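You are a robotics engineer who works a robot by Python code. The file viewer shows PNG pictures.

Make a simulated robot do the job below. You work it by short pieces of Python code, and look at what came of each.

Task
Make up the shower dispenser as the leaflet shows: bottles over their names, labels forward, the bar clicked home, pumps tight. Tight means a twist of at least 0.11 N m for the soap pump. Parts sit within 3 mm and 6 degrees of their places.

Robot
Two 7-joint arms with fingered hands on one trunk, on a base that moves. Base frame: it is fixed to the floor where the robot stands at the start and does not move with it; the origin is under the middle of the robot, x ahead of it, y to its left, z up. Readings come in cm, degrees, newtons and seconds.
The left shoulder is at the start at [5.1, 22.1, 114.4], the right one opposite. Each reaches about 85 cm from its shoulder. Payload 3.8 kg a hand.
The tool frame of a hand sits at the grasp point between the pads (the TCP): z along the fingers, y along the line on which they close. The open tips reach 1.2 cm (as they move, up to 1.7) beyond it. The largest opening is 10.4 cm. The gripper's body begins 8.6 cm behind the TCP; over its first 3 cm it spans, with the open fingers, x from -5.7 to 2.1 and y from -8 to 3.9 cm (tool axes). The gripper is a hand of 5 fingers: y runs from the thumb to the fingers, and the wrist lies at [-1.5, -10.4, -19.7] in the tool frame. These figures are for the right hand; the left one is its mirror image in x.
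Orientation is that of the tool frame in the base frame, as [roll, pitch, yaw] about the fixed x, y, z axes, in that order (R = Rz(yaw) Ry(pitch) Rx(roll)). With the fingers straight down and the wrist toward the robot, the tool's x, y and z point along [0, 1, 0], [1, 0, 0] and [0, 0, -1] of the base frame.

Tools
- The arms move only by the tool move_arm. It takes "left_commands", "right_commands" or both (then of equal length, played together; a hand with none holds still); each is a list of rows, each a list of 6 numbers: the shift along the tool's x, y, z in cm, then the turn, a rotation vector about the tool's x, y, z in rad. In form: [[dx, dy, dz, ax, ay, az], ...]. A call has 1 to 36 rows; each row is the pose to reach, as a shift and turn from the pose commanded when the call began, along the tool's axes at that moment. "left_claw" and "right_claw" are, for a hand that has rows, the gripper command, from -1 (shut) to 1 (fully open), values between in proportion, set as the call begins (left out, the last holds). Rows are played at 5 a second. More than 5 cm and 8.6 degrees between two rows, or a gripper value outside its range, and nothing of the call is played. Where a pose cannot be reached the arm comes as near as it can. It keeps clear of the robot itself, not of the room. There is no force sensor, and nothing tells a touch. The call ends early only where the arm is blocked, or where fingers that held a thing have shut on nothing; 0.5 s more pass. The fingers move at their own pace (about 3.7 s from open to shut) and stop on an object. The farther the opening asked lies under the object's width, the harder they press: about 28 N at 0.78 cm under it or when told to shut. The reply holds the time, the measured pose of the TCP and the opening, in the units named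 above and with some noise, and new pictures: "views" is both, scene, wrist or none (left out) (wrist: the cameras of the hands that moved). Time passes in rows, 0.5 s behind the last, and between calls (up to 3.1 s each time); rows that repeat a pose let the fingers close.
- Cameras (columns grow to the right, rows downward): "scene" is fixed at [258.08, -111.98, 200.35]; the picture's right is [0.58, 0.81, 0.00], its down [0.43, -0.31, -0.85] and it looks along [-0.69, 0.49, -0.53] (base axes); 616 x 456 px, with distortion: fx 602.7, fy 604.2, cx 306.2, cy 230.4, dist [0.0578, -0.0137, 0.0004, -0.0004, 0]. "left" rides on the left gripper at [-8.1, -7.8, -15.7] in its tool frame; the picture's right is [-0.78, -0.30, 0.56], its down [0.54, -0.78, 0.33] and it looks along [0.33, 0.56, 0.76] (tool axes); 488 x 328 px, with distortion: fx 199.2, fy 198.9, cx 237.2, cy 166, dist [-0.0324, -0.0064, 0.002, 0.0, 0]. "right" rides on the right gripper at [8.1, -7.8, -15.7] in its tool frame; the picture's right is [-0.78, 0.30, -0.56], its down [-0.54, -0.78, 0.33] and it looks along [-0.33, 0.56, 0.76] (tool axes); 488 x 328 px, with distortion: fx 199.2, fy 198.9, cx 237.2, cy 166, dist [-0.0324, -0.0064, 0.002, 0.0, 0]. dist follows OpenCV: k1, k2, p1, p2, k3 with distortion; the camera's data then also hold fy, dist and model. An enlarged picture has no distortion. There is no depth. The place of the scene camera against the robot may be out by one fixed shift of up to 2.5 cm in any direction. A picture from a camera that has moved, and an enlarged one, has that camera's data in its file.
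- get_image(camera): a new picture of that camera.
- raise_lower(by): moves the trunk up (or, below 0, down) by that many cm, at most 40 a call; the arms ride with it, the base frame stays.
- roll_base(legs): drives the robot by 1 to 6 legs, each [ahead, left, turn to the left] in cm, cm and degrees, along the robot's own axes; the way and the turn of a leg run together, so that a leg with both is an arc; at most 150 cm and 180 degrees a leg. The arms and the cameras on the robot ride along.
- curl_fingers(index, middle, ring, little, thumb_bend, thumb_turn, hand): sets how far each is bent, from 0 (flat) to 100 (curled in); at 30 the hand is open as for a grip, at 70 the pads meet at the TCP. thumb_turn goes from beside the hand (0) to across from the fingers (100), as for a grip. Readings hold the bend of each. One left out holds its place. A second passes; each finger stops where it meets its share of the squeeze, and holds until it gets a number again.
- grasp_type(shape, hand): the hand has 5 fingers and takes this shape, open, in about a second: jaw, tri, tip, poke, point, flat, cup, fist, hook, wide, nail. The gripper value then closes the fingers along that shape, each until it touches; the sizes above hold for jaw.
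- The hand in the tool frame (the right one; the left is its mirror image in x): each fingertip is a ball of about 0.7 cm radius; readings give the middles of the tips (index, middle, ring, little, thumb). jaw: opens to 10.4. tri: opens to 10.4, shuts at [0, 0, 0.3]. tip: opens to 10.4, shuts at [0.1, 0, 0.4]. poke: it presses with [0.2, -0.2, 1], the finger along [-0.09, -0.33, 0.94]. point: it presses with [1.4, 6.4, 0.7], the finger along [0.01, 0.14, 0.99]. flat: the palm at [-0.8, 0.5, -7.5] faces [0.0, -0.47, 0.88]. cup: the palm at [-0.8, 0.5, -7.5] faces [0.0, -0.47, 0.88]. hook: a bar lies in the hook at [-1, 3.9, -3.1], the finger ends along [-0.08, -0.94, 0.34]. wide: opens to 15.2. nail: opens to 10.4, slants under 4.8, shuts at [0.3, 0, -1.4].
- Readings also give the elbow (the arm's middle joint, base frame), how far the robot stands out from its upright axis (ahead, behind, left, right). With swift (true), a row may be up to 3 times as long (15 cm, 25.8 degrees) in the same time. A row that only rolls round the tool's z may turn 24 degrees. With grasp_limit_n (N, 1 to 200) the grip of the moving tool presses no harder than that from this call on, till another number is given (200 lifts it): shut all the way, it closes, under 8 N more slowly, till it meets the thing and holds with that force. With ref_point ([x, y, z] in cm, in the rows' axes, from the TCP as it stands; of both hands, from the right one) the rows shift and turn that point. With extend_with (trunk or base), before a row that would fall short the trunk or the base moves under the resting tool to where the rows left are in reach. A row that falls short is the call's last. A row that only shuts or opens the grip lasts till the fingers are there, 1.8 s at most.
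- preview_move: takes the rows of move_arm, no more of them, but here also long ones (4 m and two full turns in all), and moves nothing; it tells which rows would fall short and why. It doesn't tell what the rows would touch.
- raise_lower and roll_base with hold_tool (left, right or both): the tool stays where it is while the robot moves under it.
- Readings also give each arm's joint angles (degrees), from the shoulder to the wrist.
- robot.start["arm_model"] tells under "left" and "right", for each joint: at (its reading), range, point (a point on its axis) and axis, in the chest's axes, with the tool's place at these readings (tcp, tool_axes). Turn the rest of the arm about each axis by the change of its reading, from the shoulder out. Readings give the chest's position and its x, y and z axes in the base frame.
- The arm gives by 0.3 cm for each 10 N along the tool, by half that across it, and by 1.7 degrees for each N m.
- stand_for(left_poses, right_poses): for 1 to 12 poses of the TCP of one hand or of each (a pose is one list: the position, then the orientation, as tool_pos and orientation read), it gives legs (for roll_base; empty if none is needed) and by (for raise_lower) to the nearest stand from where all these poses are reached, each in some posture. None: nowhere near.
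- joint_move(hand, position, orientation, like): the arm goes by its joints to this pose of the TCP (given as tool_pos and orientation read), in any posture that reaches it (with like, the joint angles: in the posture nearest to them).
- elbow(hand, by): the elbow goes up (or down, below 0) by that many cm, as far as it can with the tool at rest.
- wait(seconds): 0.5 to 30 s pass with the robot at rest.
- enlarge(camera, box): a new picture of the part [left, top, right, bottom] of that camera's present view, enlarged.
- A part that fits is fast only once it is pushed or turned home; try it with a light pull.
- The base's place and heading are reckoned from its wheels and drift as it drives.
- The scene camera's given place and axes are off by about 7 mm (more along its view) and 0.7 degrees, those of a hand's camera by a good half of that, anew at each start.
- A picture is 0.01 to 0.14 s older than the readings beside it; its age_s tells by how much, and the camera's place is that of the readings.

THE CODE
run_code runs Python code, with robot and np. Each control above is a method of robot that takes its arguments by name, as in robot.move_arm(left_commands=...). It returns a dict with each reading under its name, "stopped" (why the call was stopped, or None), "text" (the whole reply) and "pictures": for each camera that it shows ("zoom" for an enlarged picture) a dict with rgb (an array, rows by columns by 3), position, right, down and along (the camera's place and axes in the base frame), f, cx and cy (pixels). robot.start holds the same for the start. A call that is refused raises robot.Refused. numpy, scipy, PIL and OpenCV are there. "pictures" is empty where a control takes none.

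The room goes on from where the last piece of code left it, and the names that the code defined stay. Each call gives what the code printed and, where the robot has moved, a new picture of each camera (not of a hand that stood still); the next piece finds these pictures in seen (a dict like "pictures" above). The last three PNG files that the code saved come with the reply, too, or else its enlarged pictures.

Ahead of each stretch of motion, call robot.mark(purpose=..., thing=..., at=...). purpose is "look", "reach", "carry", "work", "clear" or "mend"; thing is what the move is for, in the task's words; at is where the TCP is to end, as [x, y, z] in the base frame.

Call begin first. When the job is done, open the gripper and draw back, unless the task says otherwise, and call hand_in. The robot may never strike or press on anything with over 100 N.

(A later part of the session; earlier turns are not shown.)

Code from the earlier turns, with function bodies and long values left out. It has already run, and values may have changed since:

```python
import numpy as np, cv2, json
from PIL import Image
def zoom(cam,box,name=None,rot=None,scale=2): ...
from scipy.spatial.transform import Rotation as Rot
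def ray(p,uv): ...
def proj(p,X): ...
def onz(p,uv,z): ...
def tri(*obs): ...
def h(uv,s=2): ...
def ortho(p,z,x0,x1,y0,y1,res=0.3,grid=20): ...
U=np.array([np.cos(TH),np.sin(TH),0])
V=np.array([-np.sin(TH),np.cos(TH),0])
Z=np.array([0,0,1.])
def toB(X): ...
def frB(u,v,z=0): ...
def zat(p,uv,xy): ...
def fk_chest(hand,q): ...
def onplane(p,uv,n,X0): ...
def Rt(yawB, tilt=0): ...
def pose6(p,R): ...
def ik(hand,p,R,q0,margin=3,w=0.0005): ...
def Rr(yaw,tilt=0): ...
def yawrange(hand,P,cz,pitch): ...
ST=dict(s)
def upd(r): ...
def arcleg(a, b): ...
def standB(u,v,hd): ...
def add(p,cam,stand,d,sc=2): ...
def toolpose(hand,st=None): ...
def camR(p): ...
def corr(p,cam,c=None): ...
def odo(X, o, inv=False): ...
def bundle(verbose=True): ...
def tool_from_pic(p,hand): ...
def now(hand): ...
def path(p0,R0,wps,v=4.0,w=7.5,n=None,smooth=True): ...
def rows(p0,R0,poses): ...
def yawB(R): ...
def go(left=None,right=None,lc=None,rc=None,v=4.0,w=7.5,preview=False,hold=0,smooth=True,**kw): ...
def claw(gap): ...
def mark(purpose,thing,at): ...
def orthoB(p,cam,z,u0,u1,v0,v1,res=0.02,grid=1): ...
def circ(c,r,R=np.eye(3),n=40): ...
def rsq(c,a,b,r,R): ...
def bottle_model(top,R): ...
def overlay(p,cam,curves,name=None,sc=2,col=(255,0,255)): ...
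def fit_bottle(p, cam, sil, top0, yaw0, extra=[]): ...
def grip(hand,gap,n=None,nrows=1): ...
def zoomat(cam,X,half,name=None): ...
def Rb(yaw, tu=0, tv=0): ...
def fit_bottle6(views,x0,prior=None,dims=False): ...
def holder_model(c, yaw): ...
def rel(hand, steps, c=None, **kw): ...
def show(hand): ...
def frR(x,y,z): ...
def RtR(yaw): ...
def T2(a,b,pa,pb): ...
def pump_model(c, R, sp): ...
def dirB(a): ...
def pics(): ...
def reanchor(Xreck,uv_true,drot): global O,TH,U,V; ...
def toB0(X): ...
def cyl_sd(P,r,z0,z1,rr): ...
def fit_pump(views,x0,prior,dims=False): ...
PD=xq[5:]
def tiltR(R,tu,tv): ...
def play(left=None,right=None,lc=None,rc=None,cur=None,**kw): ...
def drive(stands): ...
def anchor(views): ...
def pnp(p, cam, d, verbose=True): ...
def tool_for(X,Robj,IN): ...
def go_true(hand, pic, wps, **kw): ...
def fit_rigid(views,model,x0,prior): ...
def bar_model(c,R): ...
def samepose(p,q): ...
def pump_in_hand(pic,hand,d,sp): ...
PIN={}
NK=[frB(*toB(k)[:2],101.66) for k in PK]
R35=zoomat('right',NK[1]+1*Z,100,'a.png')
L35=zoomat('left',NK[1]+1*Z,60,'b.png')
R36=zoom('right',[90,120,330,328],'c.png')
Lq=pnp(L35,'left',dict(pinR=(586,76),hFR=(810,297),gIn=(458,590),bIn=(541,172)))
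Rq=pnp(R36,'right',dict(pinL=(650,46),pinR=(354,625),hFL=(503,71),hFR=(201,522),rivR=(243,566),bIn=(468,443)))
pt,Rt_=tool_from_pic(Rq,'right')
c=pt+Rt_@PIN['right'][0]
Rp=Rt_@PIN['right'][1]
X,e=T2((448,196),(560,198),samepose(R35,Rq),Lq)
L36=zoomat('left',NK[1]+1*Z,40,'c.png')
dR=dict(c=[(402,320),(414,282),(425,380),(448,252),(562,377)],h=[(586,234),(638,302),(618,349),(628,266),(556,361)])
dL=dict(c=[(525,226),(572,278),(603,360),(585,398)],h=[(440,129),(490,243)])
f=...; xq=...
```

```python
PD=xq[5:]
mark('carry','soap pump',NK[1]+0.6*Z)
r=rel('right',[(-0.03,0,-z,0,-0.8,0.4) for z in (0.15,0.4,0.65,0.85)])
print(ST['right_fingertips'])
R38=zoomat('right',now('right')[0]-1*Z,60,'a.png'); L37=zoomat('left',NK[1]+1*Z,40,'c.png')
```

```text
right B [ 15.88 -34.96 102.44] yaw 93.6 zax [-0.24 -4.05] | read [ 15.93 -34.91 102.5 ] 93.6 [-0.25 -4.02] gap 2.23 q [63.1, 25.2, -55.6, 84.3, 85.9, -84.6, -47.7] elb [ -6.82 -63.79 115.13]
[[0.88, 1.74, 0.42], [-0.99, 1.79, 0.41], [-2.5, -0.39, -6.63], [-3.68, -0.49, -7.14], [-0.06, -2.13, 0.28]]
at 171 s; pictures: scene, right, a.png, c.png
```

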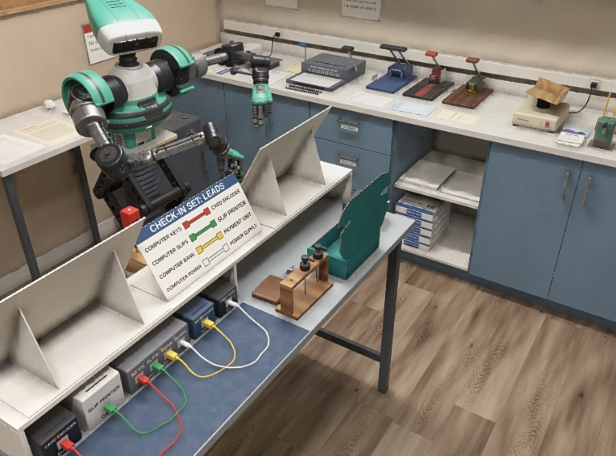

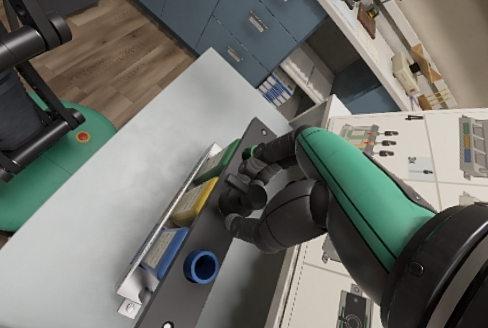

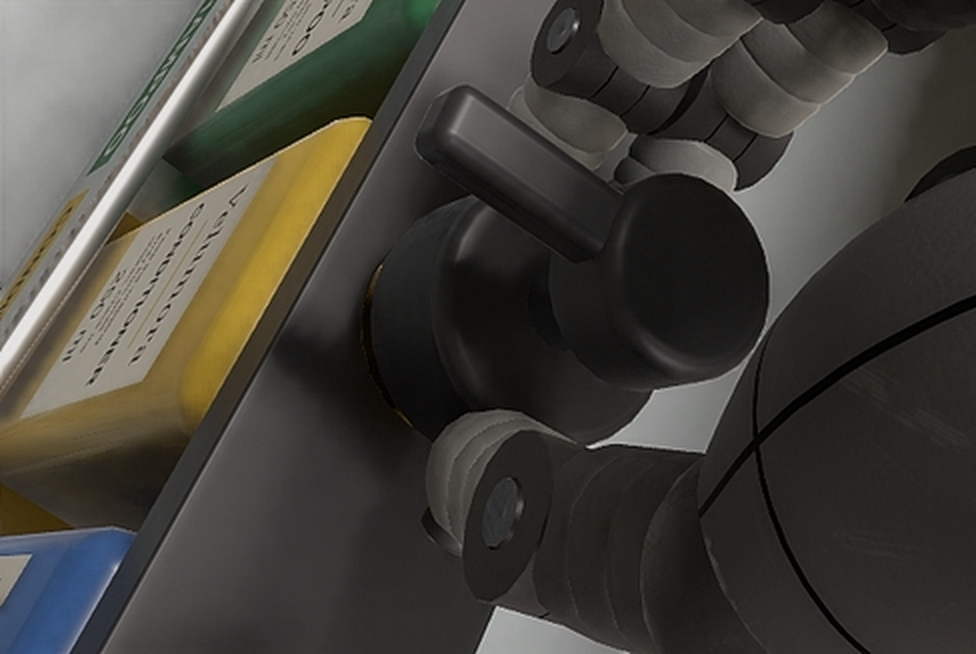

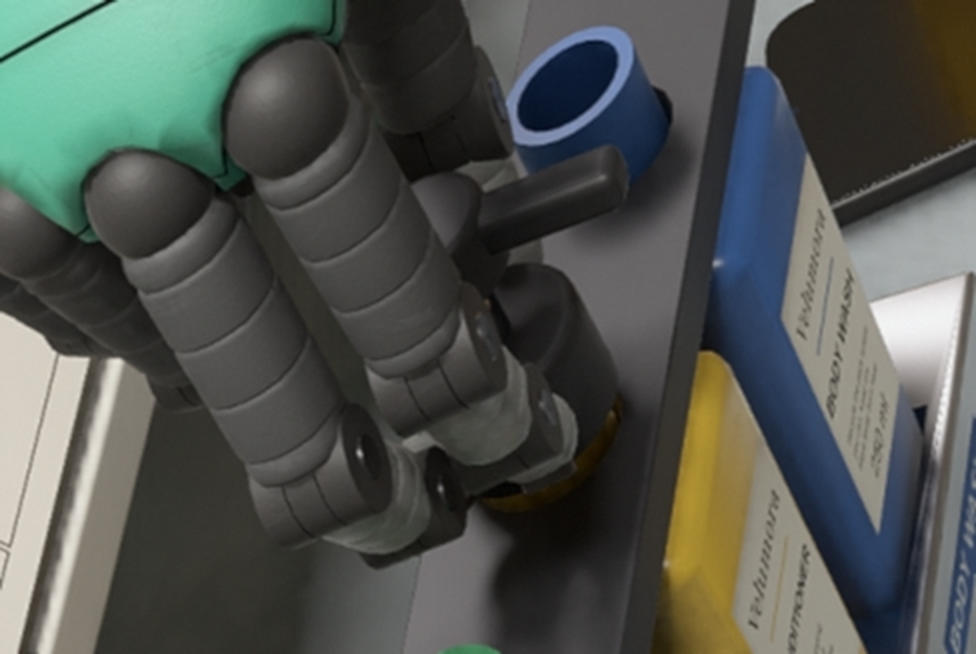

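```python
mark('work','soap pump',NK[1]+0.5*Z)
r=rel('right',[(0,0,-0.15),(0,0,-0.3)])
R39=zoomat('right',now('right')[0]-1*Z,60,'a.png'); L38=zoomat('left',NK[1]+1*Z,40,'c.png')
```

```text
right B [ 15.72 -34.93 102.39] yaw 93.5 zax [-0.26 -3.85] | read [ 16.   -34.94 102.46] 93.4 [-0.17 -3.81] gap 2.23 q [62.9, 25.2, -55.5, 84.4, 85.9, -84.3, -47.8] elb [ -6.75 -63.89 115.02]
at 171 s; pictures: scene, a.png, c.png
```

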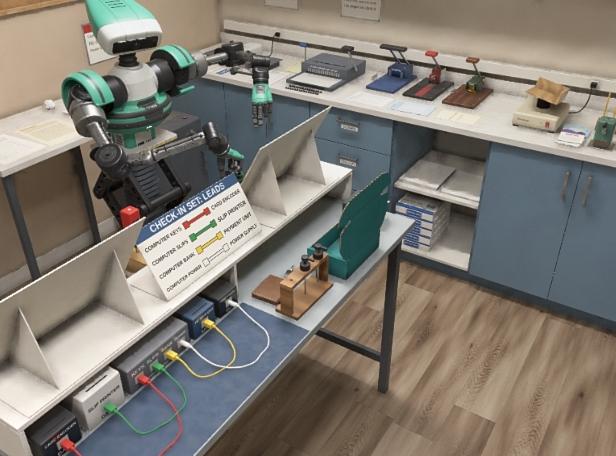

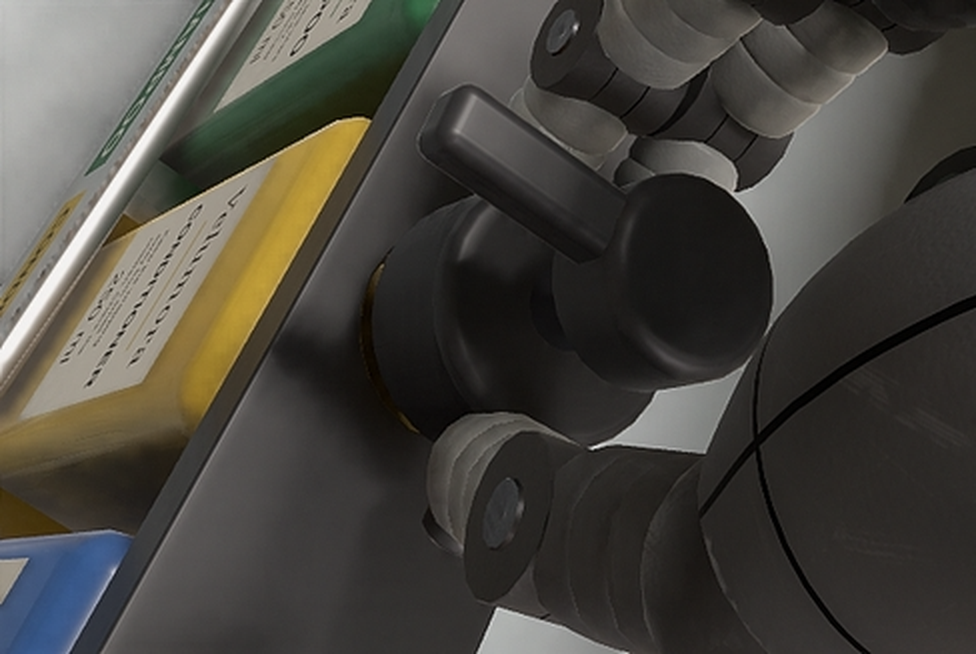

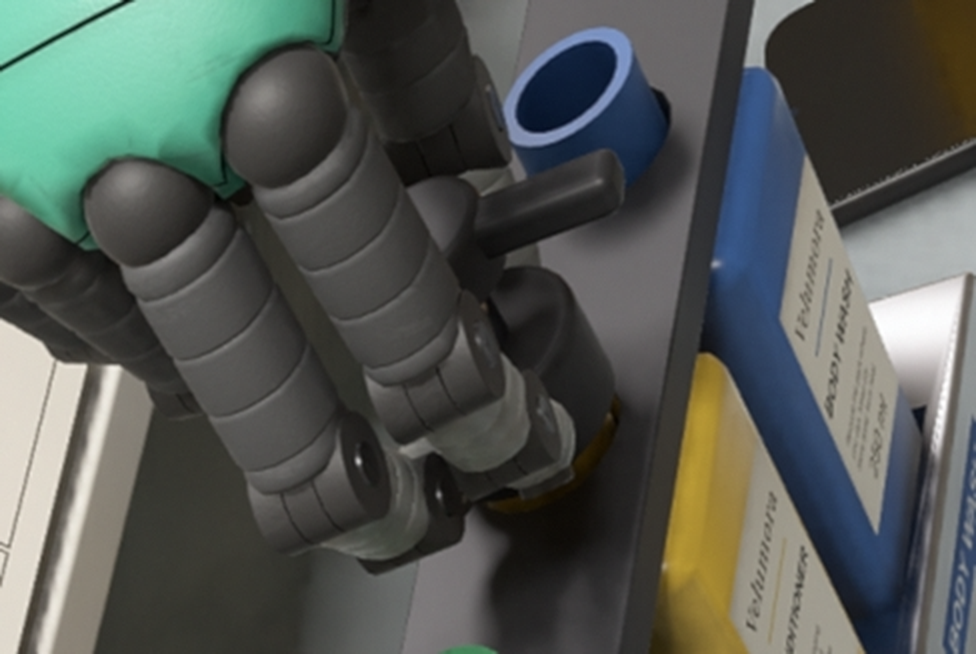

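```python
def twist_poses(p,R,ang,dz,axis_off=(0,0.05,0.4),step=8.2,n=None):
    c=p+R@np.array(axis_off); n=n or int(np.ceil(abs(ang)/step))+1
    wt=np.ones(n)
    if n>=3: wt[0]=0.5; wt[-1]=0.5
    out=[]
    for t in np.cumsum(wt)/wt.sum():
        D=Rot.from_euler('z',ang*t,degrees=True).as_matrix(); out.append((c+D@(p-c)+dz*t*Z,D@R))
    return out
ps=twist_poses(*now('right'),-180,-0.1)
pv=robot.preview_move(right_commands=rows(*now('right'),ps)); print(pv['text'])
if 'every row' in pv['text']:
    mark('work','soap pump',ps[-1][0])
    r=play(right=ps); print(ST['right_fingertips'],ST['time_s'])
    R40=zoomat('right',now('right')[0]-1*Z,60,'a.png'); L39=zoomat('left',NK[1]+1*Z,40,'c.png')
```

```text
every row is in reach
right fingertips at the last pose, as now bent (base frame): [[81.4, -19.4, 101.5], [79.8, -20.0, 101.6], [77.6, -19.1, 108.6], [76.5, -19.6, 109.1], [79.0, -16.2, 101.9]]
right joints allow a turn about the tool's z of [30.0, -300.0]
right B [ 15.86 -34.91 102.31] yaw -86.7 zax [0.42 3.12] | read [ 16.01 -35.07 102.34] -86.8 [0.23 3.12] gap 2.23 q [87.8, 7.2, -92.4, 77.5, 70.1, -116.2, 150.4] elb [ -1.89 -54.67 124.55]
[[0.88, 1.74, 0.42], [-0.91, 1.7, 0.23], [-2.5, -0.39, -6.63], [-3.68, -0.49, -7.14], [-0.09, -2.1, 0.26]] 176.3
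at 176 s; pictures: scene, right, a.png, c.png
```

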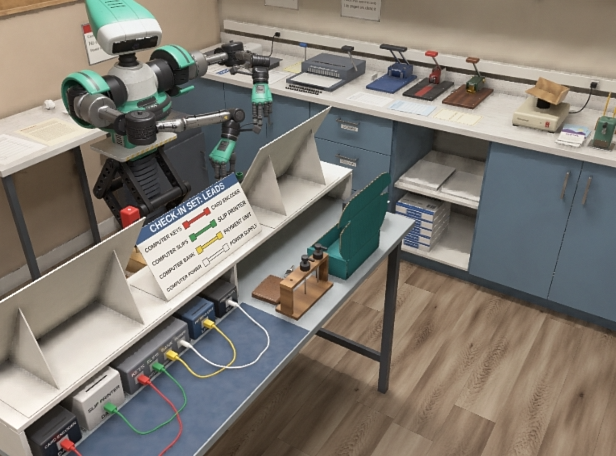

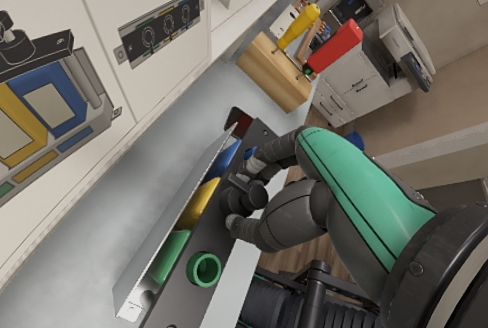

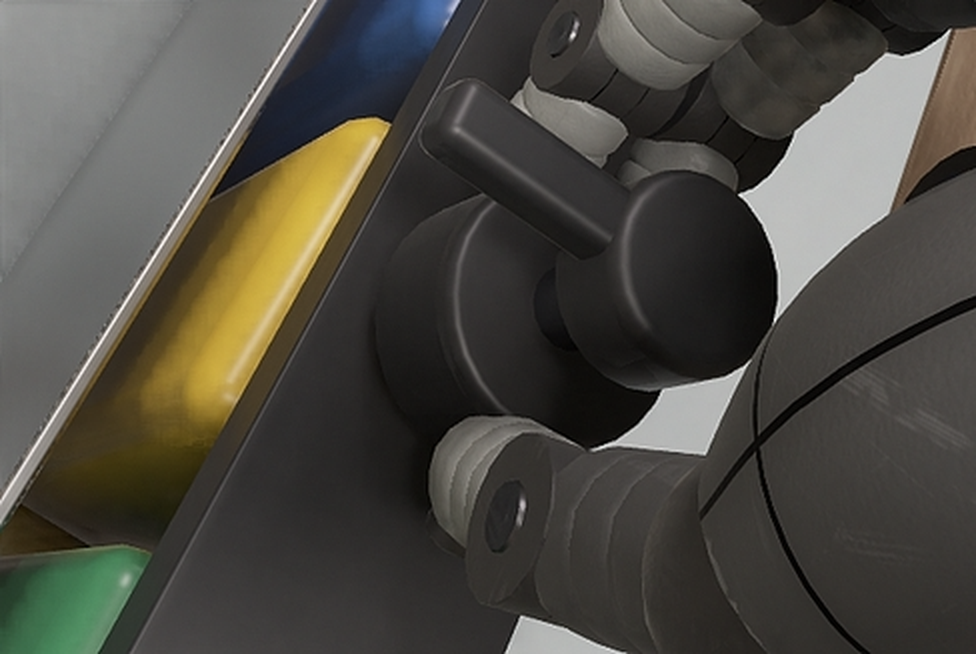

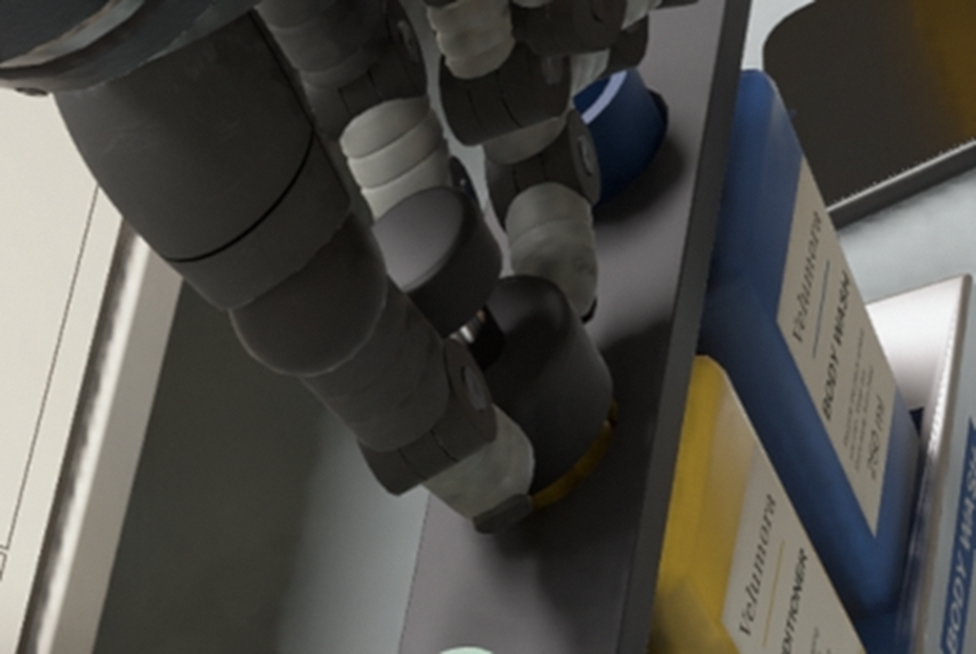

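```python
def regrip(hand,pos,yaw,lift=4.2,gap=4.8,force=12,close=True):
    # open, rise clear of the spout, roll back, come down and close
    p,R=now(hand); y0=yawB(R); d=(yaw-y0)%360
    mark('work','soap pump',pos)
    ps=[(p,R)]*3+[(p+0.6*Z,R),(p+2.2*Z,Rt(y0)),(p+lift*Z,Rt(y0))]
    n=int(np.ceil(d/21))+1; wt=np.ones(n); wt[0]=wt[-1]=0.5
    ps+=[(p+lift*Z,Rt(y0+d*t)) for t in np.cumsum(wt)/wt.sum()]
    r=play(**{hand:ps,hand[0]+'c':claw(gap)})
    return r
def descend(hand,pos,yaw):
    p,R=now(hand); top=np.r_[pos[:2],p[2]]
    return play(**{hand:[(top+(pos-top)*t,Rt(yaw)) for t in (0.2,0.55,0.87,1.0)]})
r=regrip('right',frB(15.9,-34.97,102.1),132)
R41=zoomat('right',NK[1]+1*Z,110,'a.png'); L40=zoomat('left',NK[1]+1*Z,40,'c.png')
```

```text
right joints allow a turn about the tool's z of [250.0, -80.0]
right B [ 15.84 -35.07 106.14] yaw 132.1 zax [-0.03  0.68] | read [ 15.99 -34.94 106.2 ] 132.2 [0.11 0.77] gap 4.78 q [89.1, 19.4, -86.9, 63.0, 124.1, -91.4, -91.6] elb [ -3.15 -60.69 125.86]
at 181 s; pictures: scene, right, a.png, c.png
```

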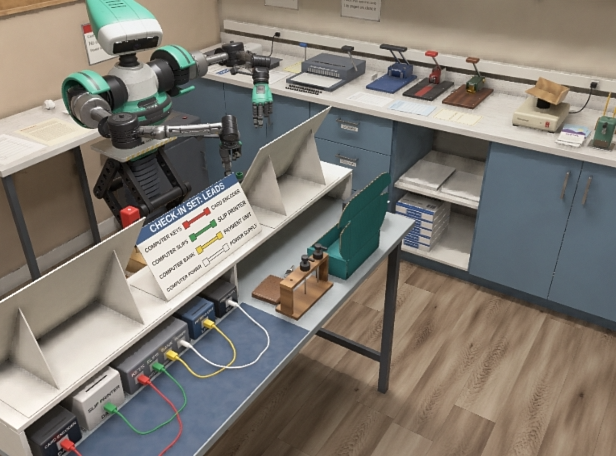

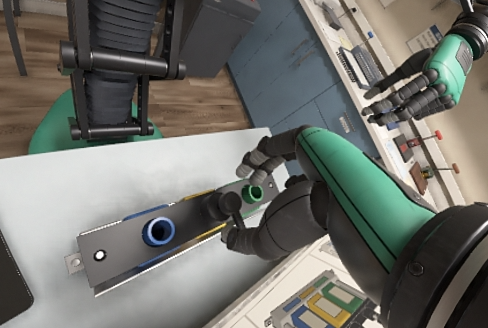

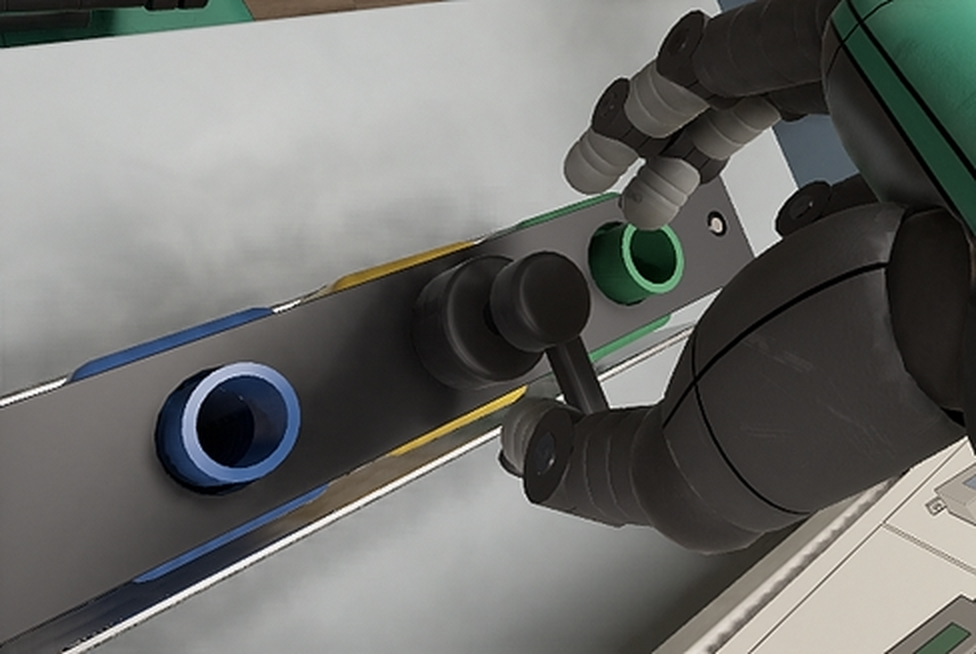

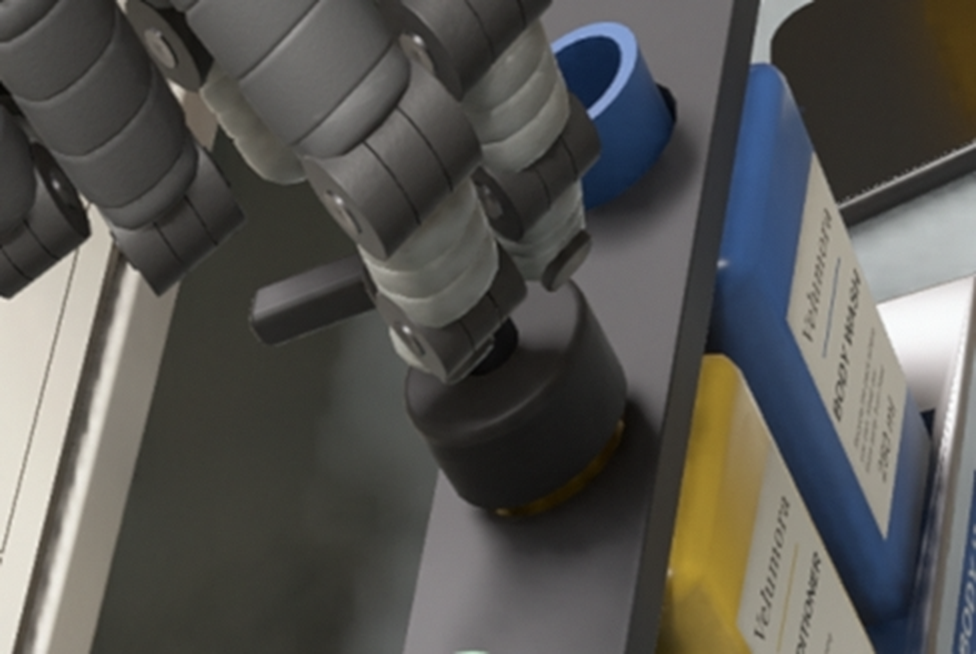

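```python
PDold=np.array([1.61,1.6,1.08,3.0,4.14,9.65,0.24])
p,R=tool_from_pic(R41,'right')
xq,f=fit_pump([(R41,'right',dict(c=[(413,322),(425,285),(432,370),(470,388),(520,378),(480,255)],h=[(545,250),(590,298),(565,345),(580,268)]))],[*toB(p-4.9*Z),0,0,*PDold],[1,1,.1,.3,.3]+[.01]*7,dims=True); print(xq[:5],f,toB(p))
off=frB(*xq[:3])-p; off[2]=0; print(off)
pos=p+np.clip(off,-0.25,0.25); pos[2]=102.05
r=descend('right',pos,132)
r=grip('right',0,12)
R42=zoomat('right',now('right')[0]-1*Z,75,'a.png'); L41=zoomat('left',NK[1]+1*Z,40,'c.png')
```

```text
[ 15.7  -35.02 101.24  -0.16   0.05] [ 0.01  0.02 -0.02 -0.02  0.01 -0.02  0.   -0.02  0.03  0.01 -0.    0.   -0.   -0.02  0.   -0.01 -0.    0.01  0.   -0.    0.    0.  ] [ 15.84 -35.07 106.14]
[-0.15 -0.    0.  ]
right joints allow a turn about the tool's z of [250.0, -80.0]
right B [ 15.73 -34.89 102.18] yaw 132.1 zax [-0.3  -0.15] | read [ 15.83 -34.88 102.08] 132.2 [-0.21  0.08] gap 4.78 q [86.5, 18.6, -89.7, 62.1, 123.1, -88.3, -93.8] elb [ -2.82 -60.3  124.62]
right B [ 15.74 -34.89 102.17] yaw 132.1 zax [-0.29 -0.14] | read [ 15.84 -34.89 102.08] 132.2 [-0.21  0.08] gap 2.27 q [86.5, 18.7, -89.7, 62.1, 123.1, -88.3, -93.8] elb [ -2.82 -60.3  124.62]
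[[1.01, 1.74, 0.39], [-0.94, 1.66, 0.36], [-2.51, -0.76, -6.08], [-3.62, -0.84, -6.68], [-0.01, -2.2, 0.28]] [62.0, 62.0, 99.0, 100.0, 59.0, 100.0] 184.7
right joints allow a turn about the tool's z of [250.0, -80.0]
at 185 s; pictures: scene, right, a.png, c.png
```

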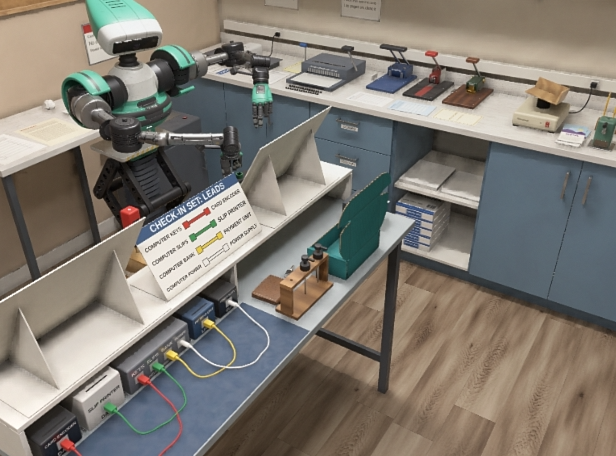

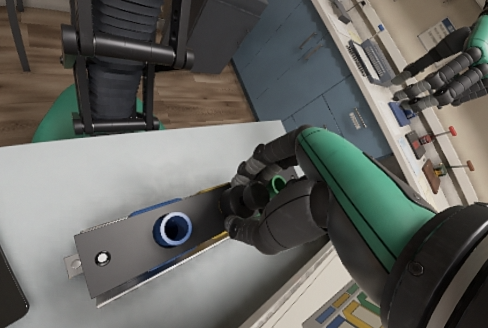

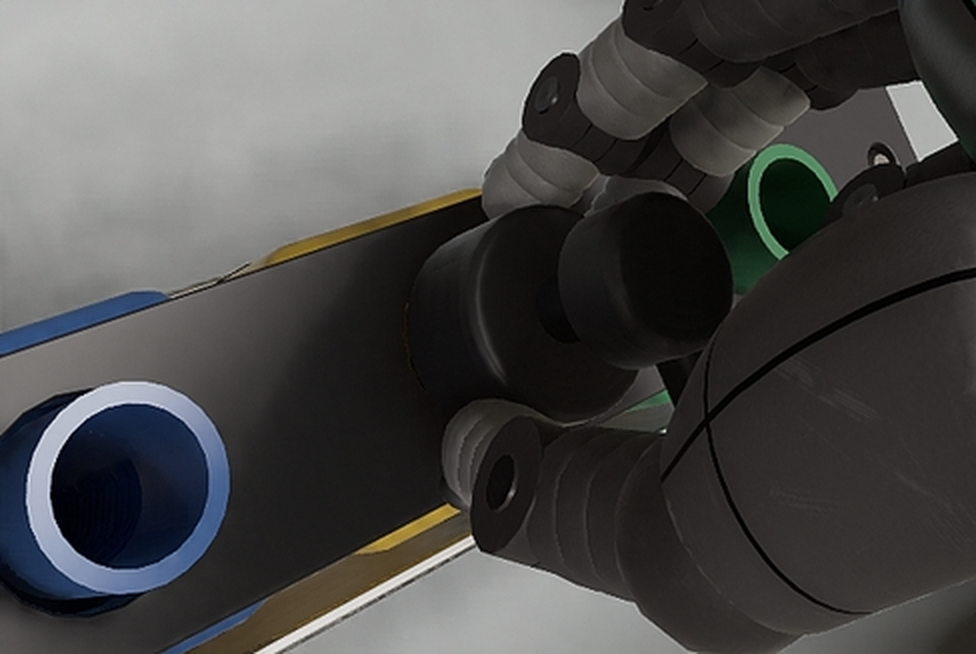

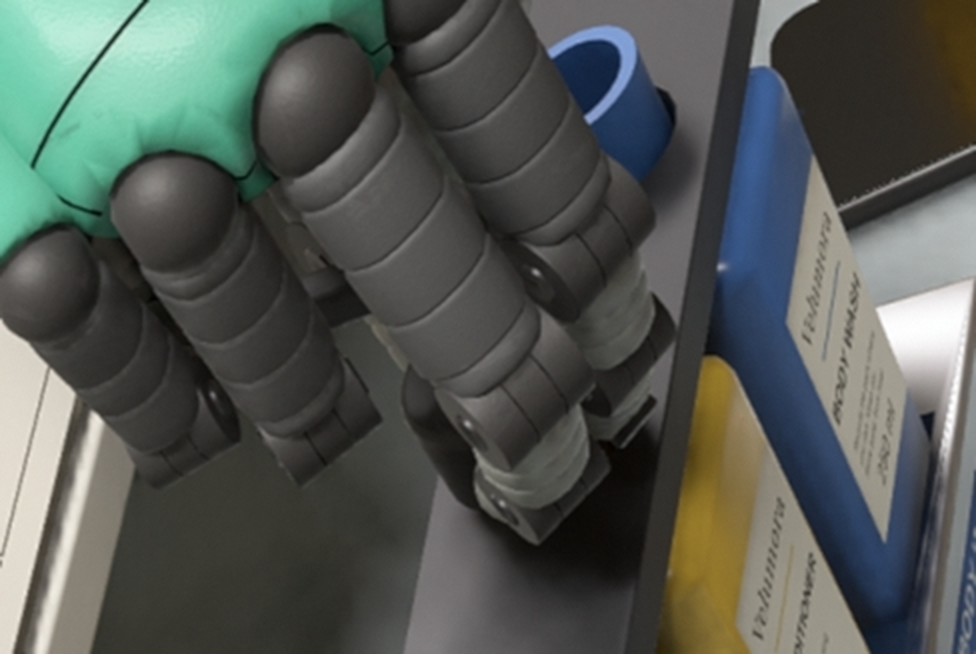

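```python
def twist(hand,ang,dz,**kw):
    ps=twist_poses(*now(hand),ang,dz,axis_off=(0,-0.1,0.4),step=kw.pop('step',8.2))
    pv=robot.preview_move(**{hand+'_commands':rows(*now(hand),ps)})
    if 'every row' not in pv['text']: print(pv['text']); return
    mark('work','soap pump',ps[-1][0])
    r=play(**{hand:ps},**kw); print(ST[hand+'_fingertips'],ST['time_s']); return r
r=twist('right',-180,-0.17)
R43=zoomat('right',now('right')[0]-1*Z,75,'a.png'); L42=zoomat('left',NK[1]+1*Z,40,'c.png')
```

```text
right joints allow a turn about the tool's z of [70.0, -260.0]
right B [ 15.77 -34.99 101.85] yaw -48.0 zax [ 0.39 -0.08] | read [ 15.93 -35.03 101.95] -48.0 [ 0.42 -0.16] gap 2.27 q [95.9, 15.5, -102.2, 96.7, 61.8, -100.3, 125.4] elb [ -2.31 -59.07 128.12]
[[0.94, 1.64, 0.38], [-0.94, 1.66, 0.36], [-2.49, -0.38, -6.58], [-3.74, -0.48, -7.16], [-0.01, -2.2, 0.28]] 189.8
at 190 s; pictures: scene, right, a.png, c.png
```

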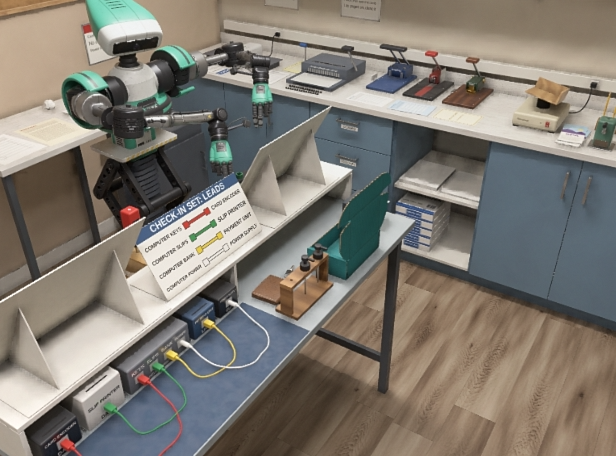

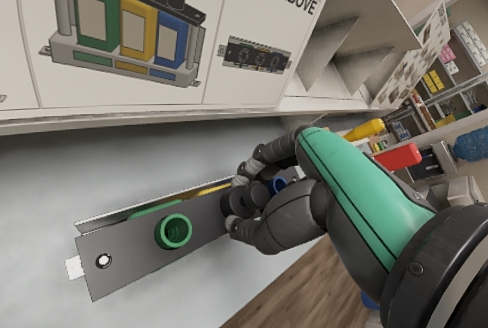

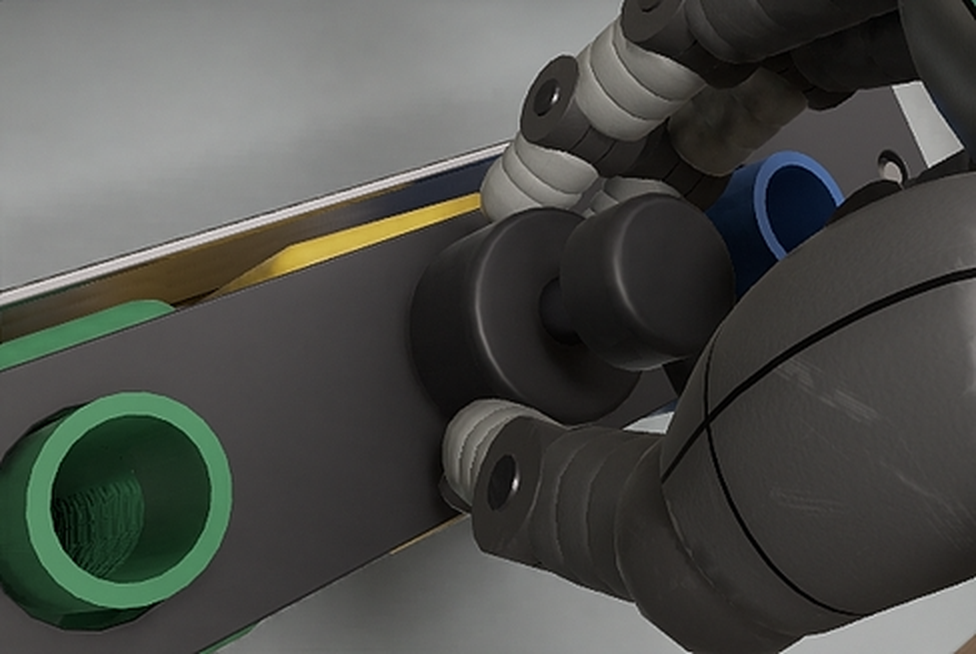

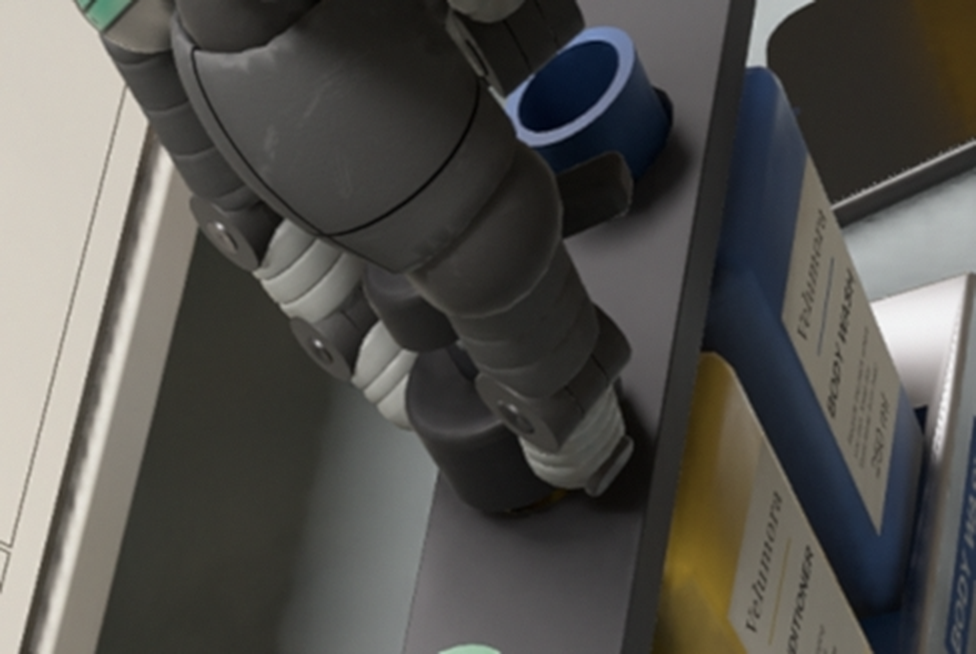

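```python
def gam(p,g=0.6): return (255*(p['rgb']/255.)**g).astype('u1')
def sideview(p,cam,c,res=0.02,w=4.5,z0=-3,z1=6):
    # resample on the upright plane through c that faces the camera
    q=corr(p,cam); n=q['position']-c; n[2]=0; n/=np.linalg.norm(n); t=np.cross(Z,n)
    A,B=np.meshgrid(np.arange(z1,z0,-res),np.arange(-w,w,res),indexing='ij')
    uv=proj(q,c+A.ravel()[:,None]*Z+B.ravel()[:,None]*t)
    im=cv2.remap(gam(p),uv[:,0].reshape(A.shape).astype('f4'),uv[:,1].reshape(A.shape).astype('f4'),cv2.INTER_CUBIC); ov=im.copy()
    for z in np.arange(z0,z1,0.5): r=int(round((z1-z)/res)); cv2.line(ov,(0,r),(im.shape[1],r),(0,255,255),1)
    return cv2.addWeighted(im,0.8,ov,0.2,0)
Image.fromarray(np.hstack([sideview(p,'left',frB(15.84,-35.13,100.1),0.018,3.8) for p in (L38,L39,L40,L42)])).save('a.png')
R44=zoom('right',[55,150,310,320],'b.png')
```

```text
at 190 s; pictures: a.png, b.png
```

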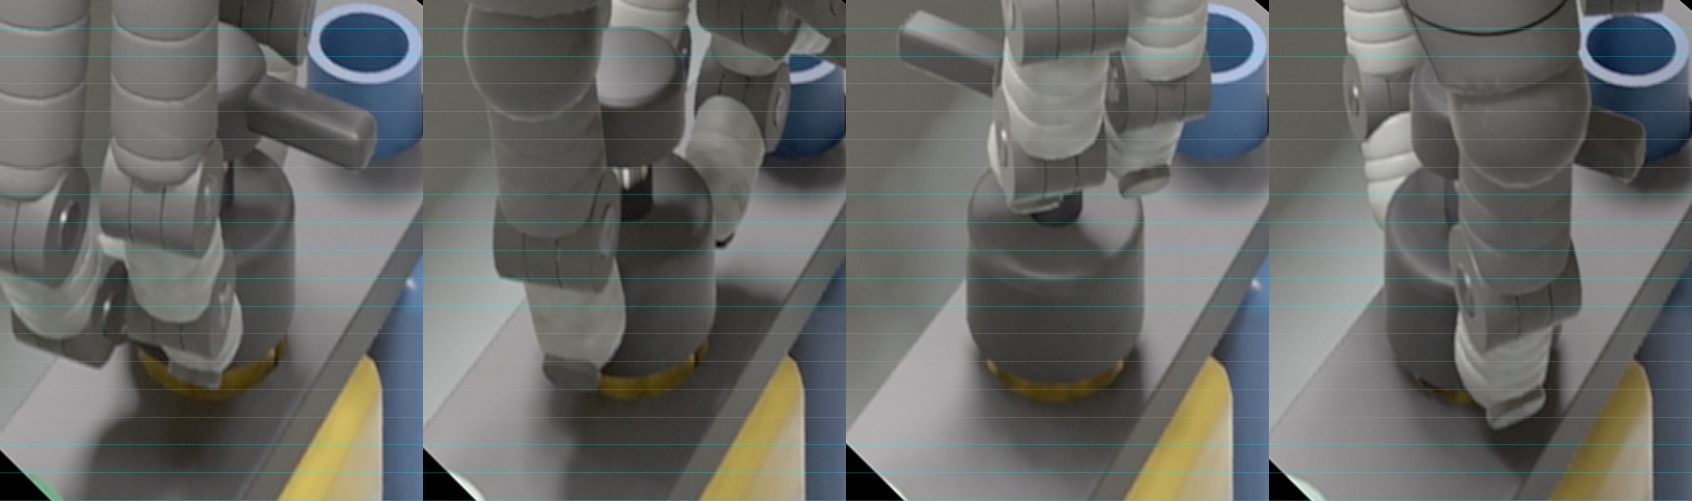

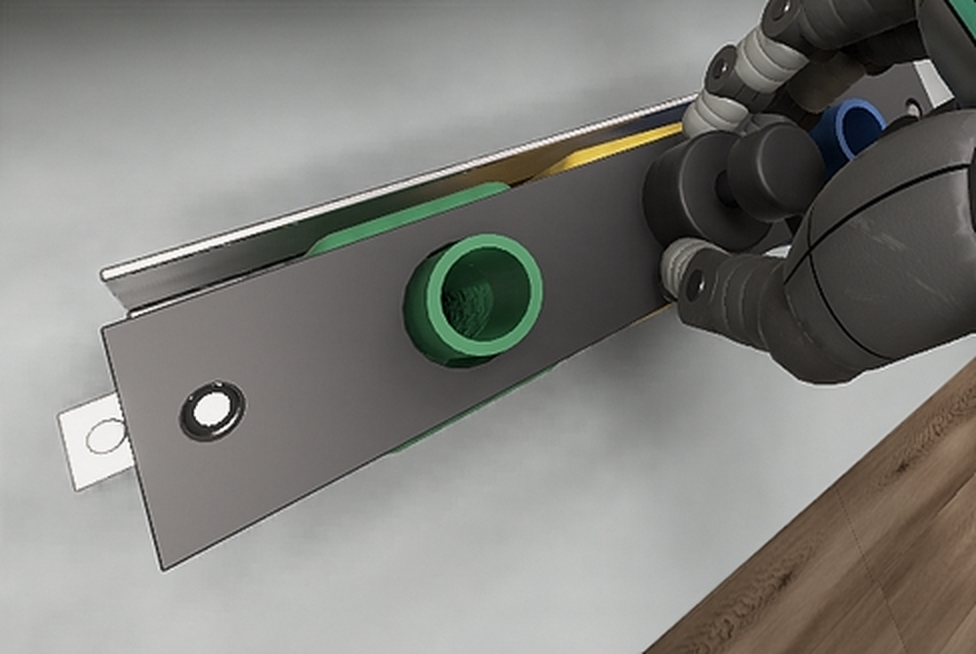

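```python
r=twist('right',-42,-0.04)
R45=zoomat('right',now('right')[0]-1*Z,75); L43=zoomat('left',NK[1]+1*Z,40,'c.png')
Image.fromarray(np.hstack([gam(R43),gam(R45)])).resize((1952,654),Image.LANCZOS).save('a.png')
```

```text
right joints allow a turn about the tool's z of [30.0, -300.0]
right B [ 15.92 -35.01 101.73] yaw -90.2 zax [ 0.48 -0.42] | read [ 15.88 -35.06 101.77] -90.1 [ 0.3 -0.3] gap 2.25 q [98.0, 2.4, -106.9, 73.5, 84.8, -109.9, 154.8] elb [ -1.63 -52.25 129.32]
[[0.94, 1.64, 0.38], [-0.94, 1.66, 0.36], [-2.49, -0.38, -6.58], [-3.74, -0.48, -7.16], [-0.01, -2.2, 0.28]] 191.6
at 192 s; pictures: scene, right, c.png, a.png
```

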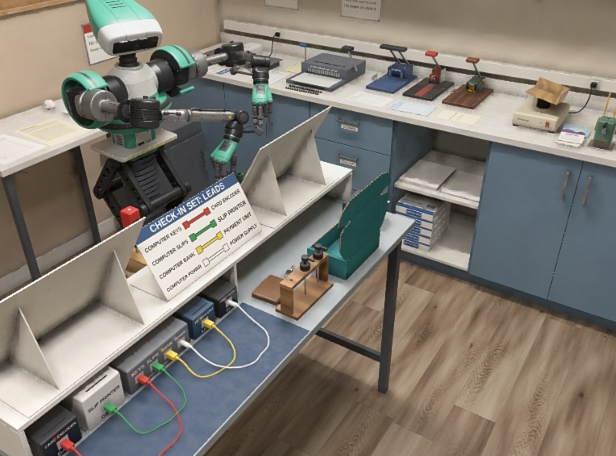

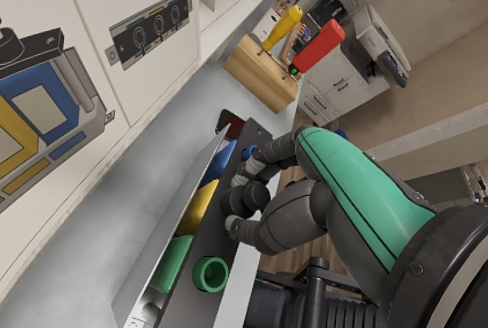

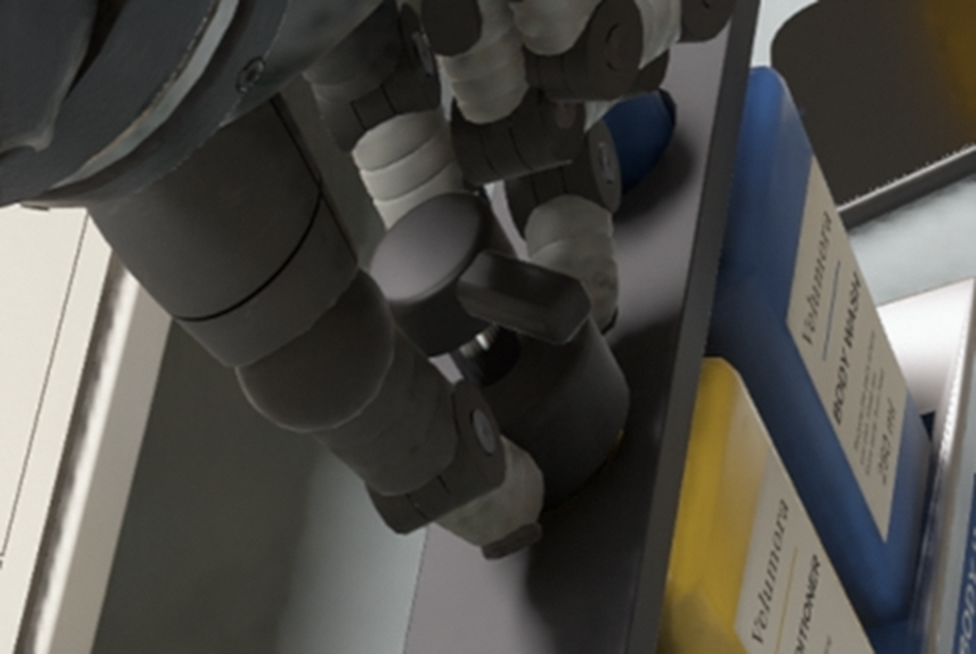

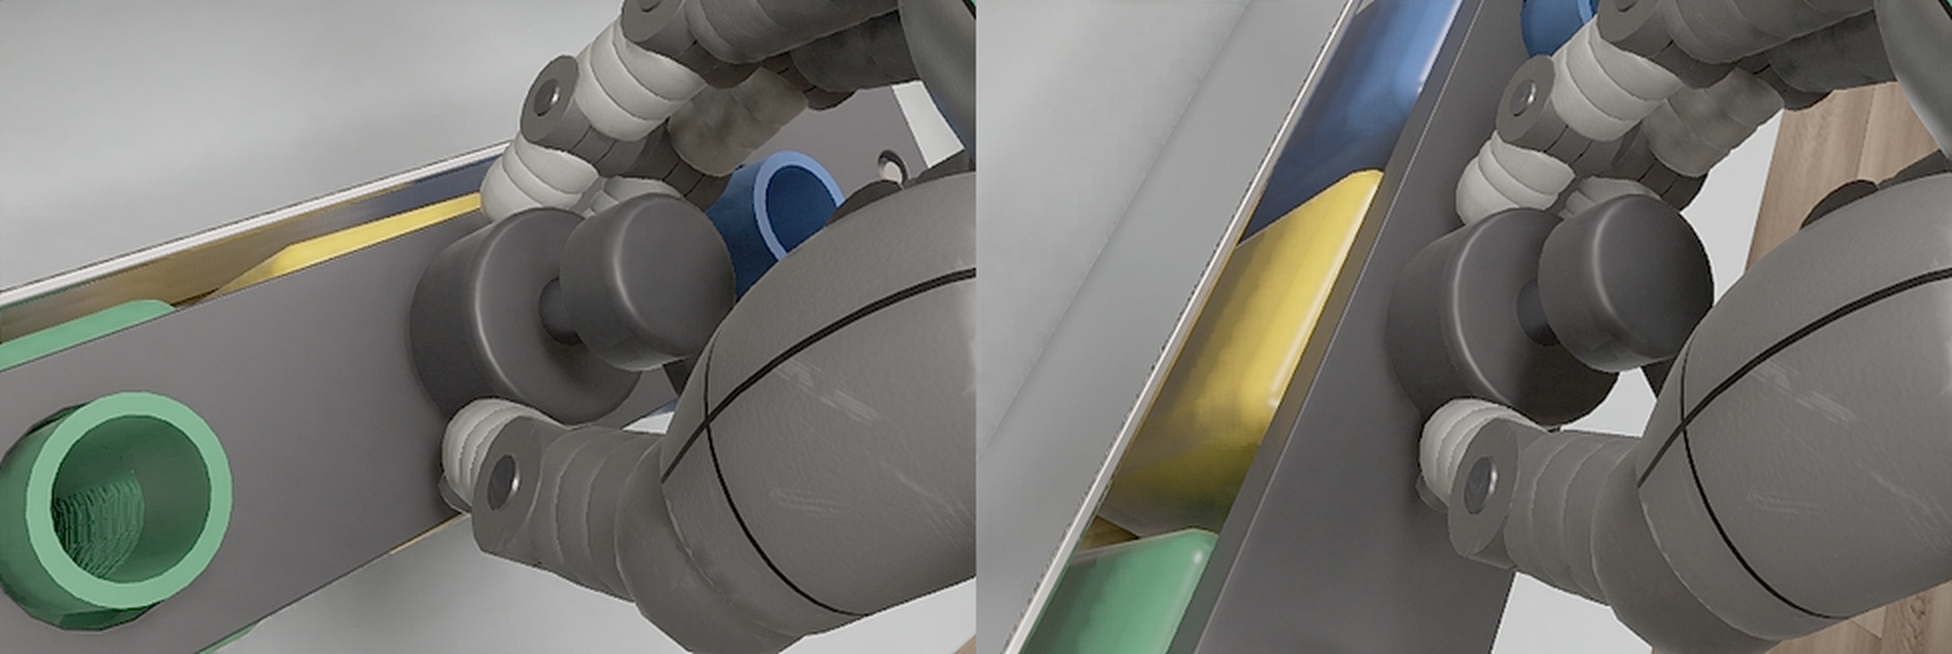

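```python
pos=frB(15.82,-34.97,101.78)
r=regrip('right',pos,62)
L44=zoomat('left',NK[1]+1*Z,40)
r=descend('right',pos,62)
r=grip('right',0,12)
R46=zoomat('right',now('right')[0]-1*Z,75)
r=twist('right',-55,-0.05)
R47=zoomat('right',now('right')[0]-1*Z,75); L45=zoomat('left',NK[1]+1*Z,40)
Image.fromarray(np.hstack([gam(R46),gam(R47)])).resize((1952,654),Image.LANCZOS).save('a.png')
Image.fromarray(np.hstack([sideview(p,'left',frB(15.84,-35.13,100.1),0.018,3.8) for p in (L40,L44,L45)])).save('b.png')
```

```text
right joints allow a turn about the tool's z of [180.0, -150.0]
right B [ 15.71 -35.01 106.12] yaw 62.4 zax [-0.27  0.18] | read [ 15.86 -35.03 106.34] 62.4 [-0.17  0.32] gap 4.79 q [104.3, 40.0, -106.4, 101.4, 103.6, -43.2, -9.5] elb [ -8.15 -70.27 131.31]
right joints allow a turn about the tool's z of [180.0, -150.0]
right B [ 15.77 -34.92 101.71] yaw 61.9 zax [-0.29  0.2 ] | read [ 16.1  -34.91 101.77] 61.9 [-0.13  0.18] gap 4.79 q [101.0, 38.6, -109.9, 100.2, 100.4, -38.0, -9.0] elb [ -7.39 -69.54 129.97]
right B [ 15.76 -34.94 101.69] yaw 61.9 zax [-0.27  0.22] | read [ 16.1  -34.92 101.76] 61.9 [-0.08  0.27] gap 2.2 q [101.0, 38.6, -109.9, 100.2, 100.4, -38.0, -9.0] elb [ -7.55 -69.58 130.1 ]
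[[0.93, 1.63, 0.4], [-0.82, 1.37, 0.33], [-2.51, -0.72, -6.07], [-3.57, -0.79, -6.71], [0.01, -2.22, 0.26]] [63.0, 65.0, 99.0, 100.0, 59.0, 100.0] 199.3
right joints allow a turn about the tool's z of [180.0, -150.0]
right joints allow a turn about the tool's z of [120.0, -210.0]
right B [ 15.98 -35.09 101.68] yaw 6.6 zax [0.49 0.05] | read [ 16.11 -35.09 101.73] 6.7 [ 0.41 -0.05] gap 2.24 q [106.8, 31.4, -114.8, 111.8, 55.6, -59.8, 84.2] elb [ -6.08 -66.52 132.48]
[[0.96, 1.68, 0.35], [-0.82, 1.37, 0.33], [-2.46, -0.28, -6.6], [-3.71, -0.56, -6.94], [0.01, -2.22, 0.26]] 201.3
at 201 s; pictures: scene, right, a.png, b.png
```

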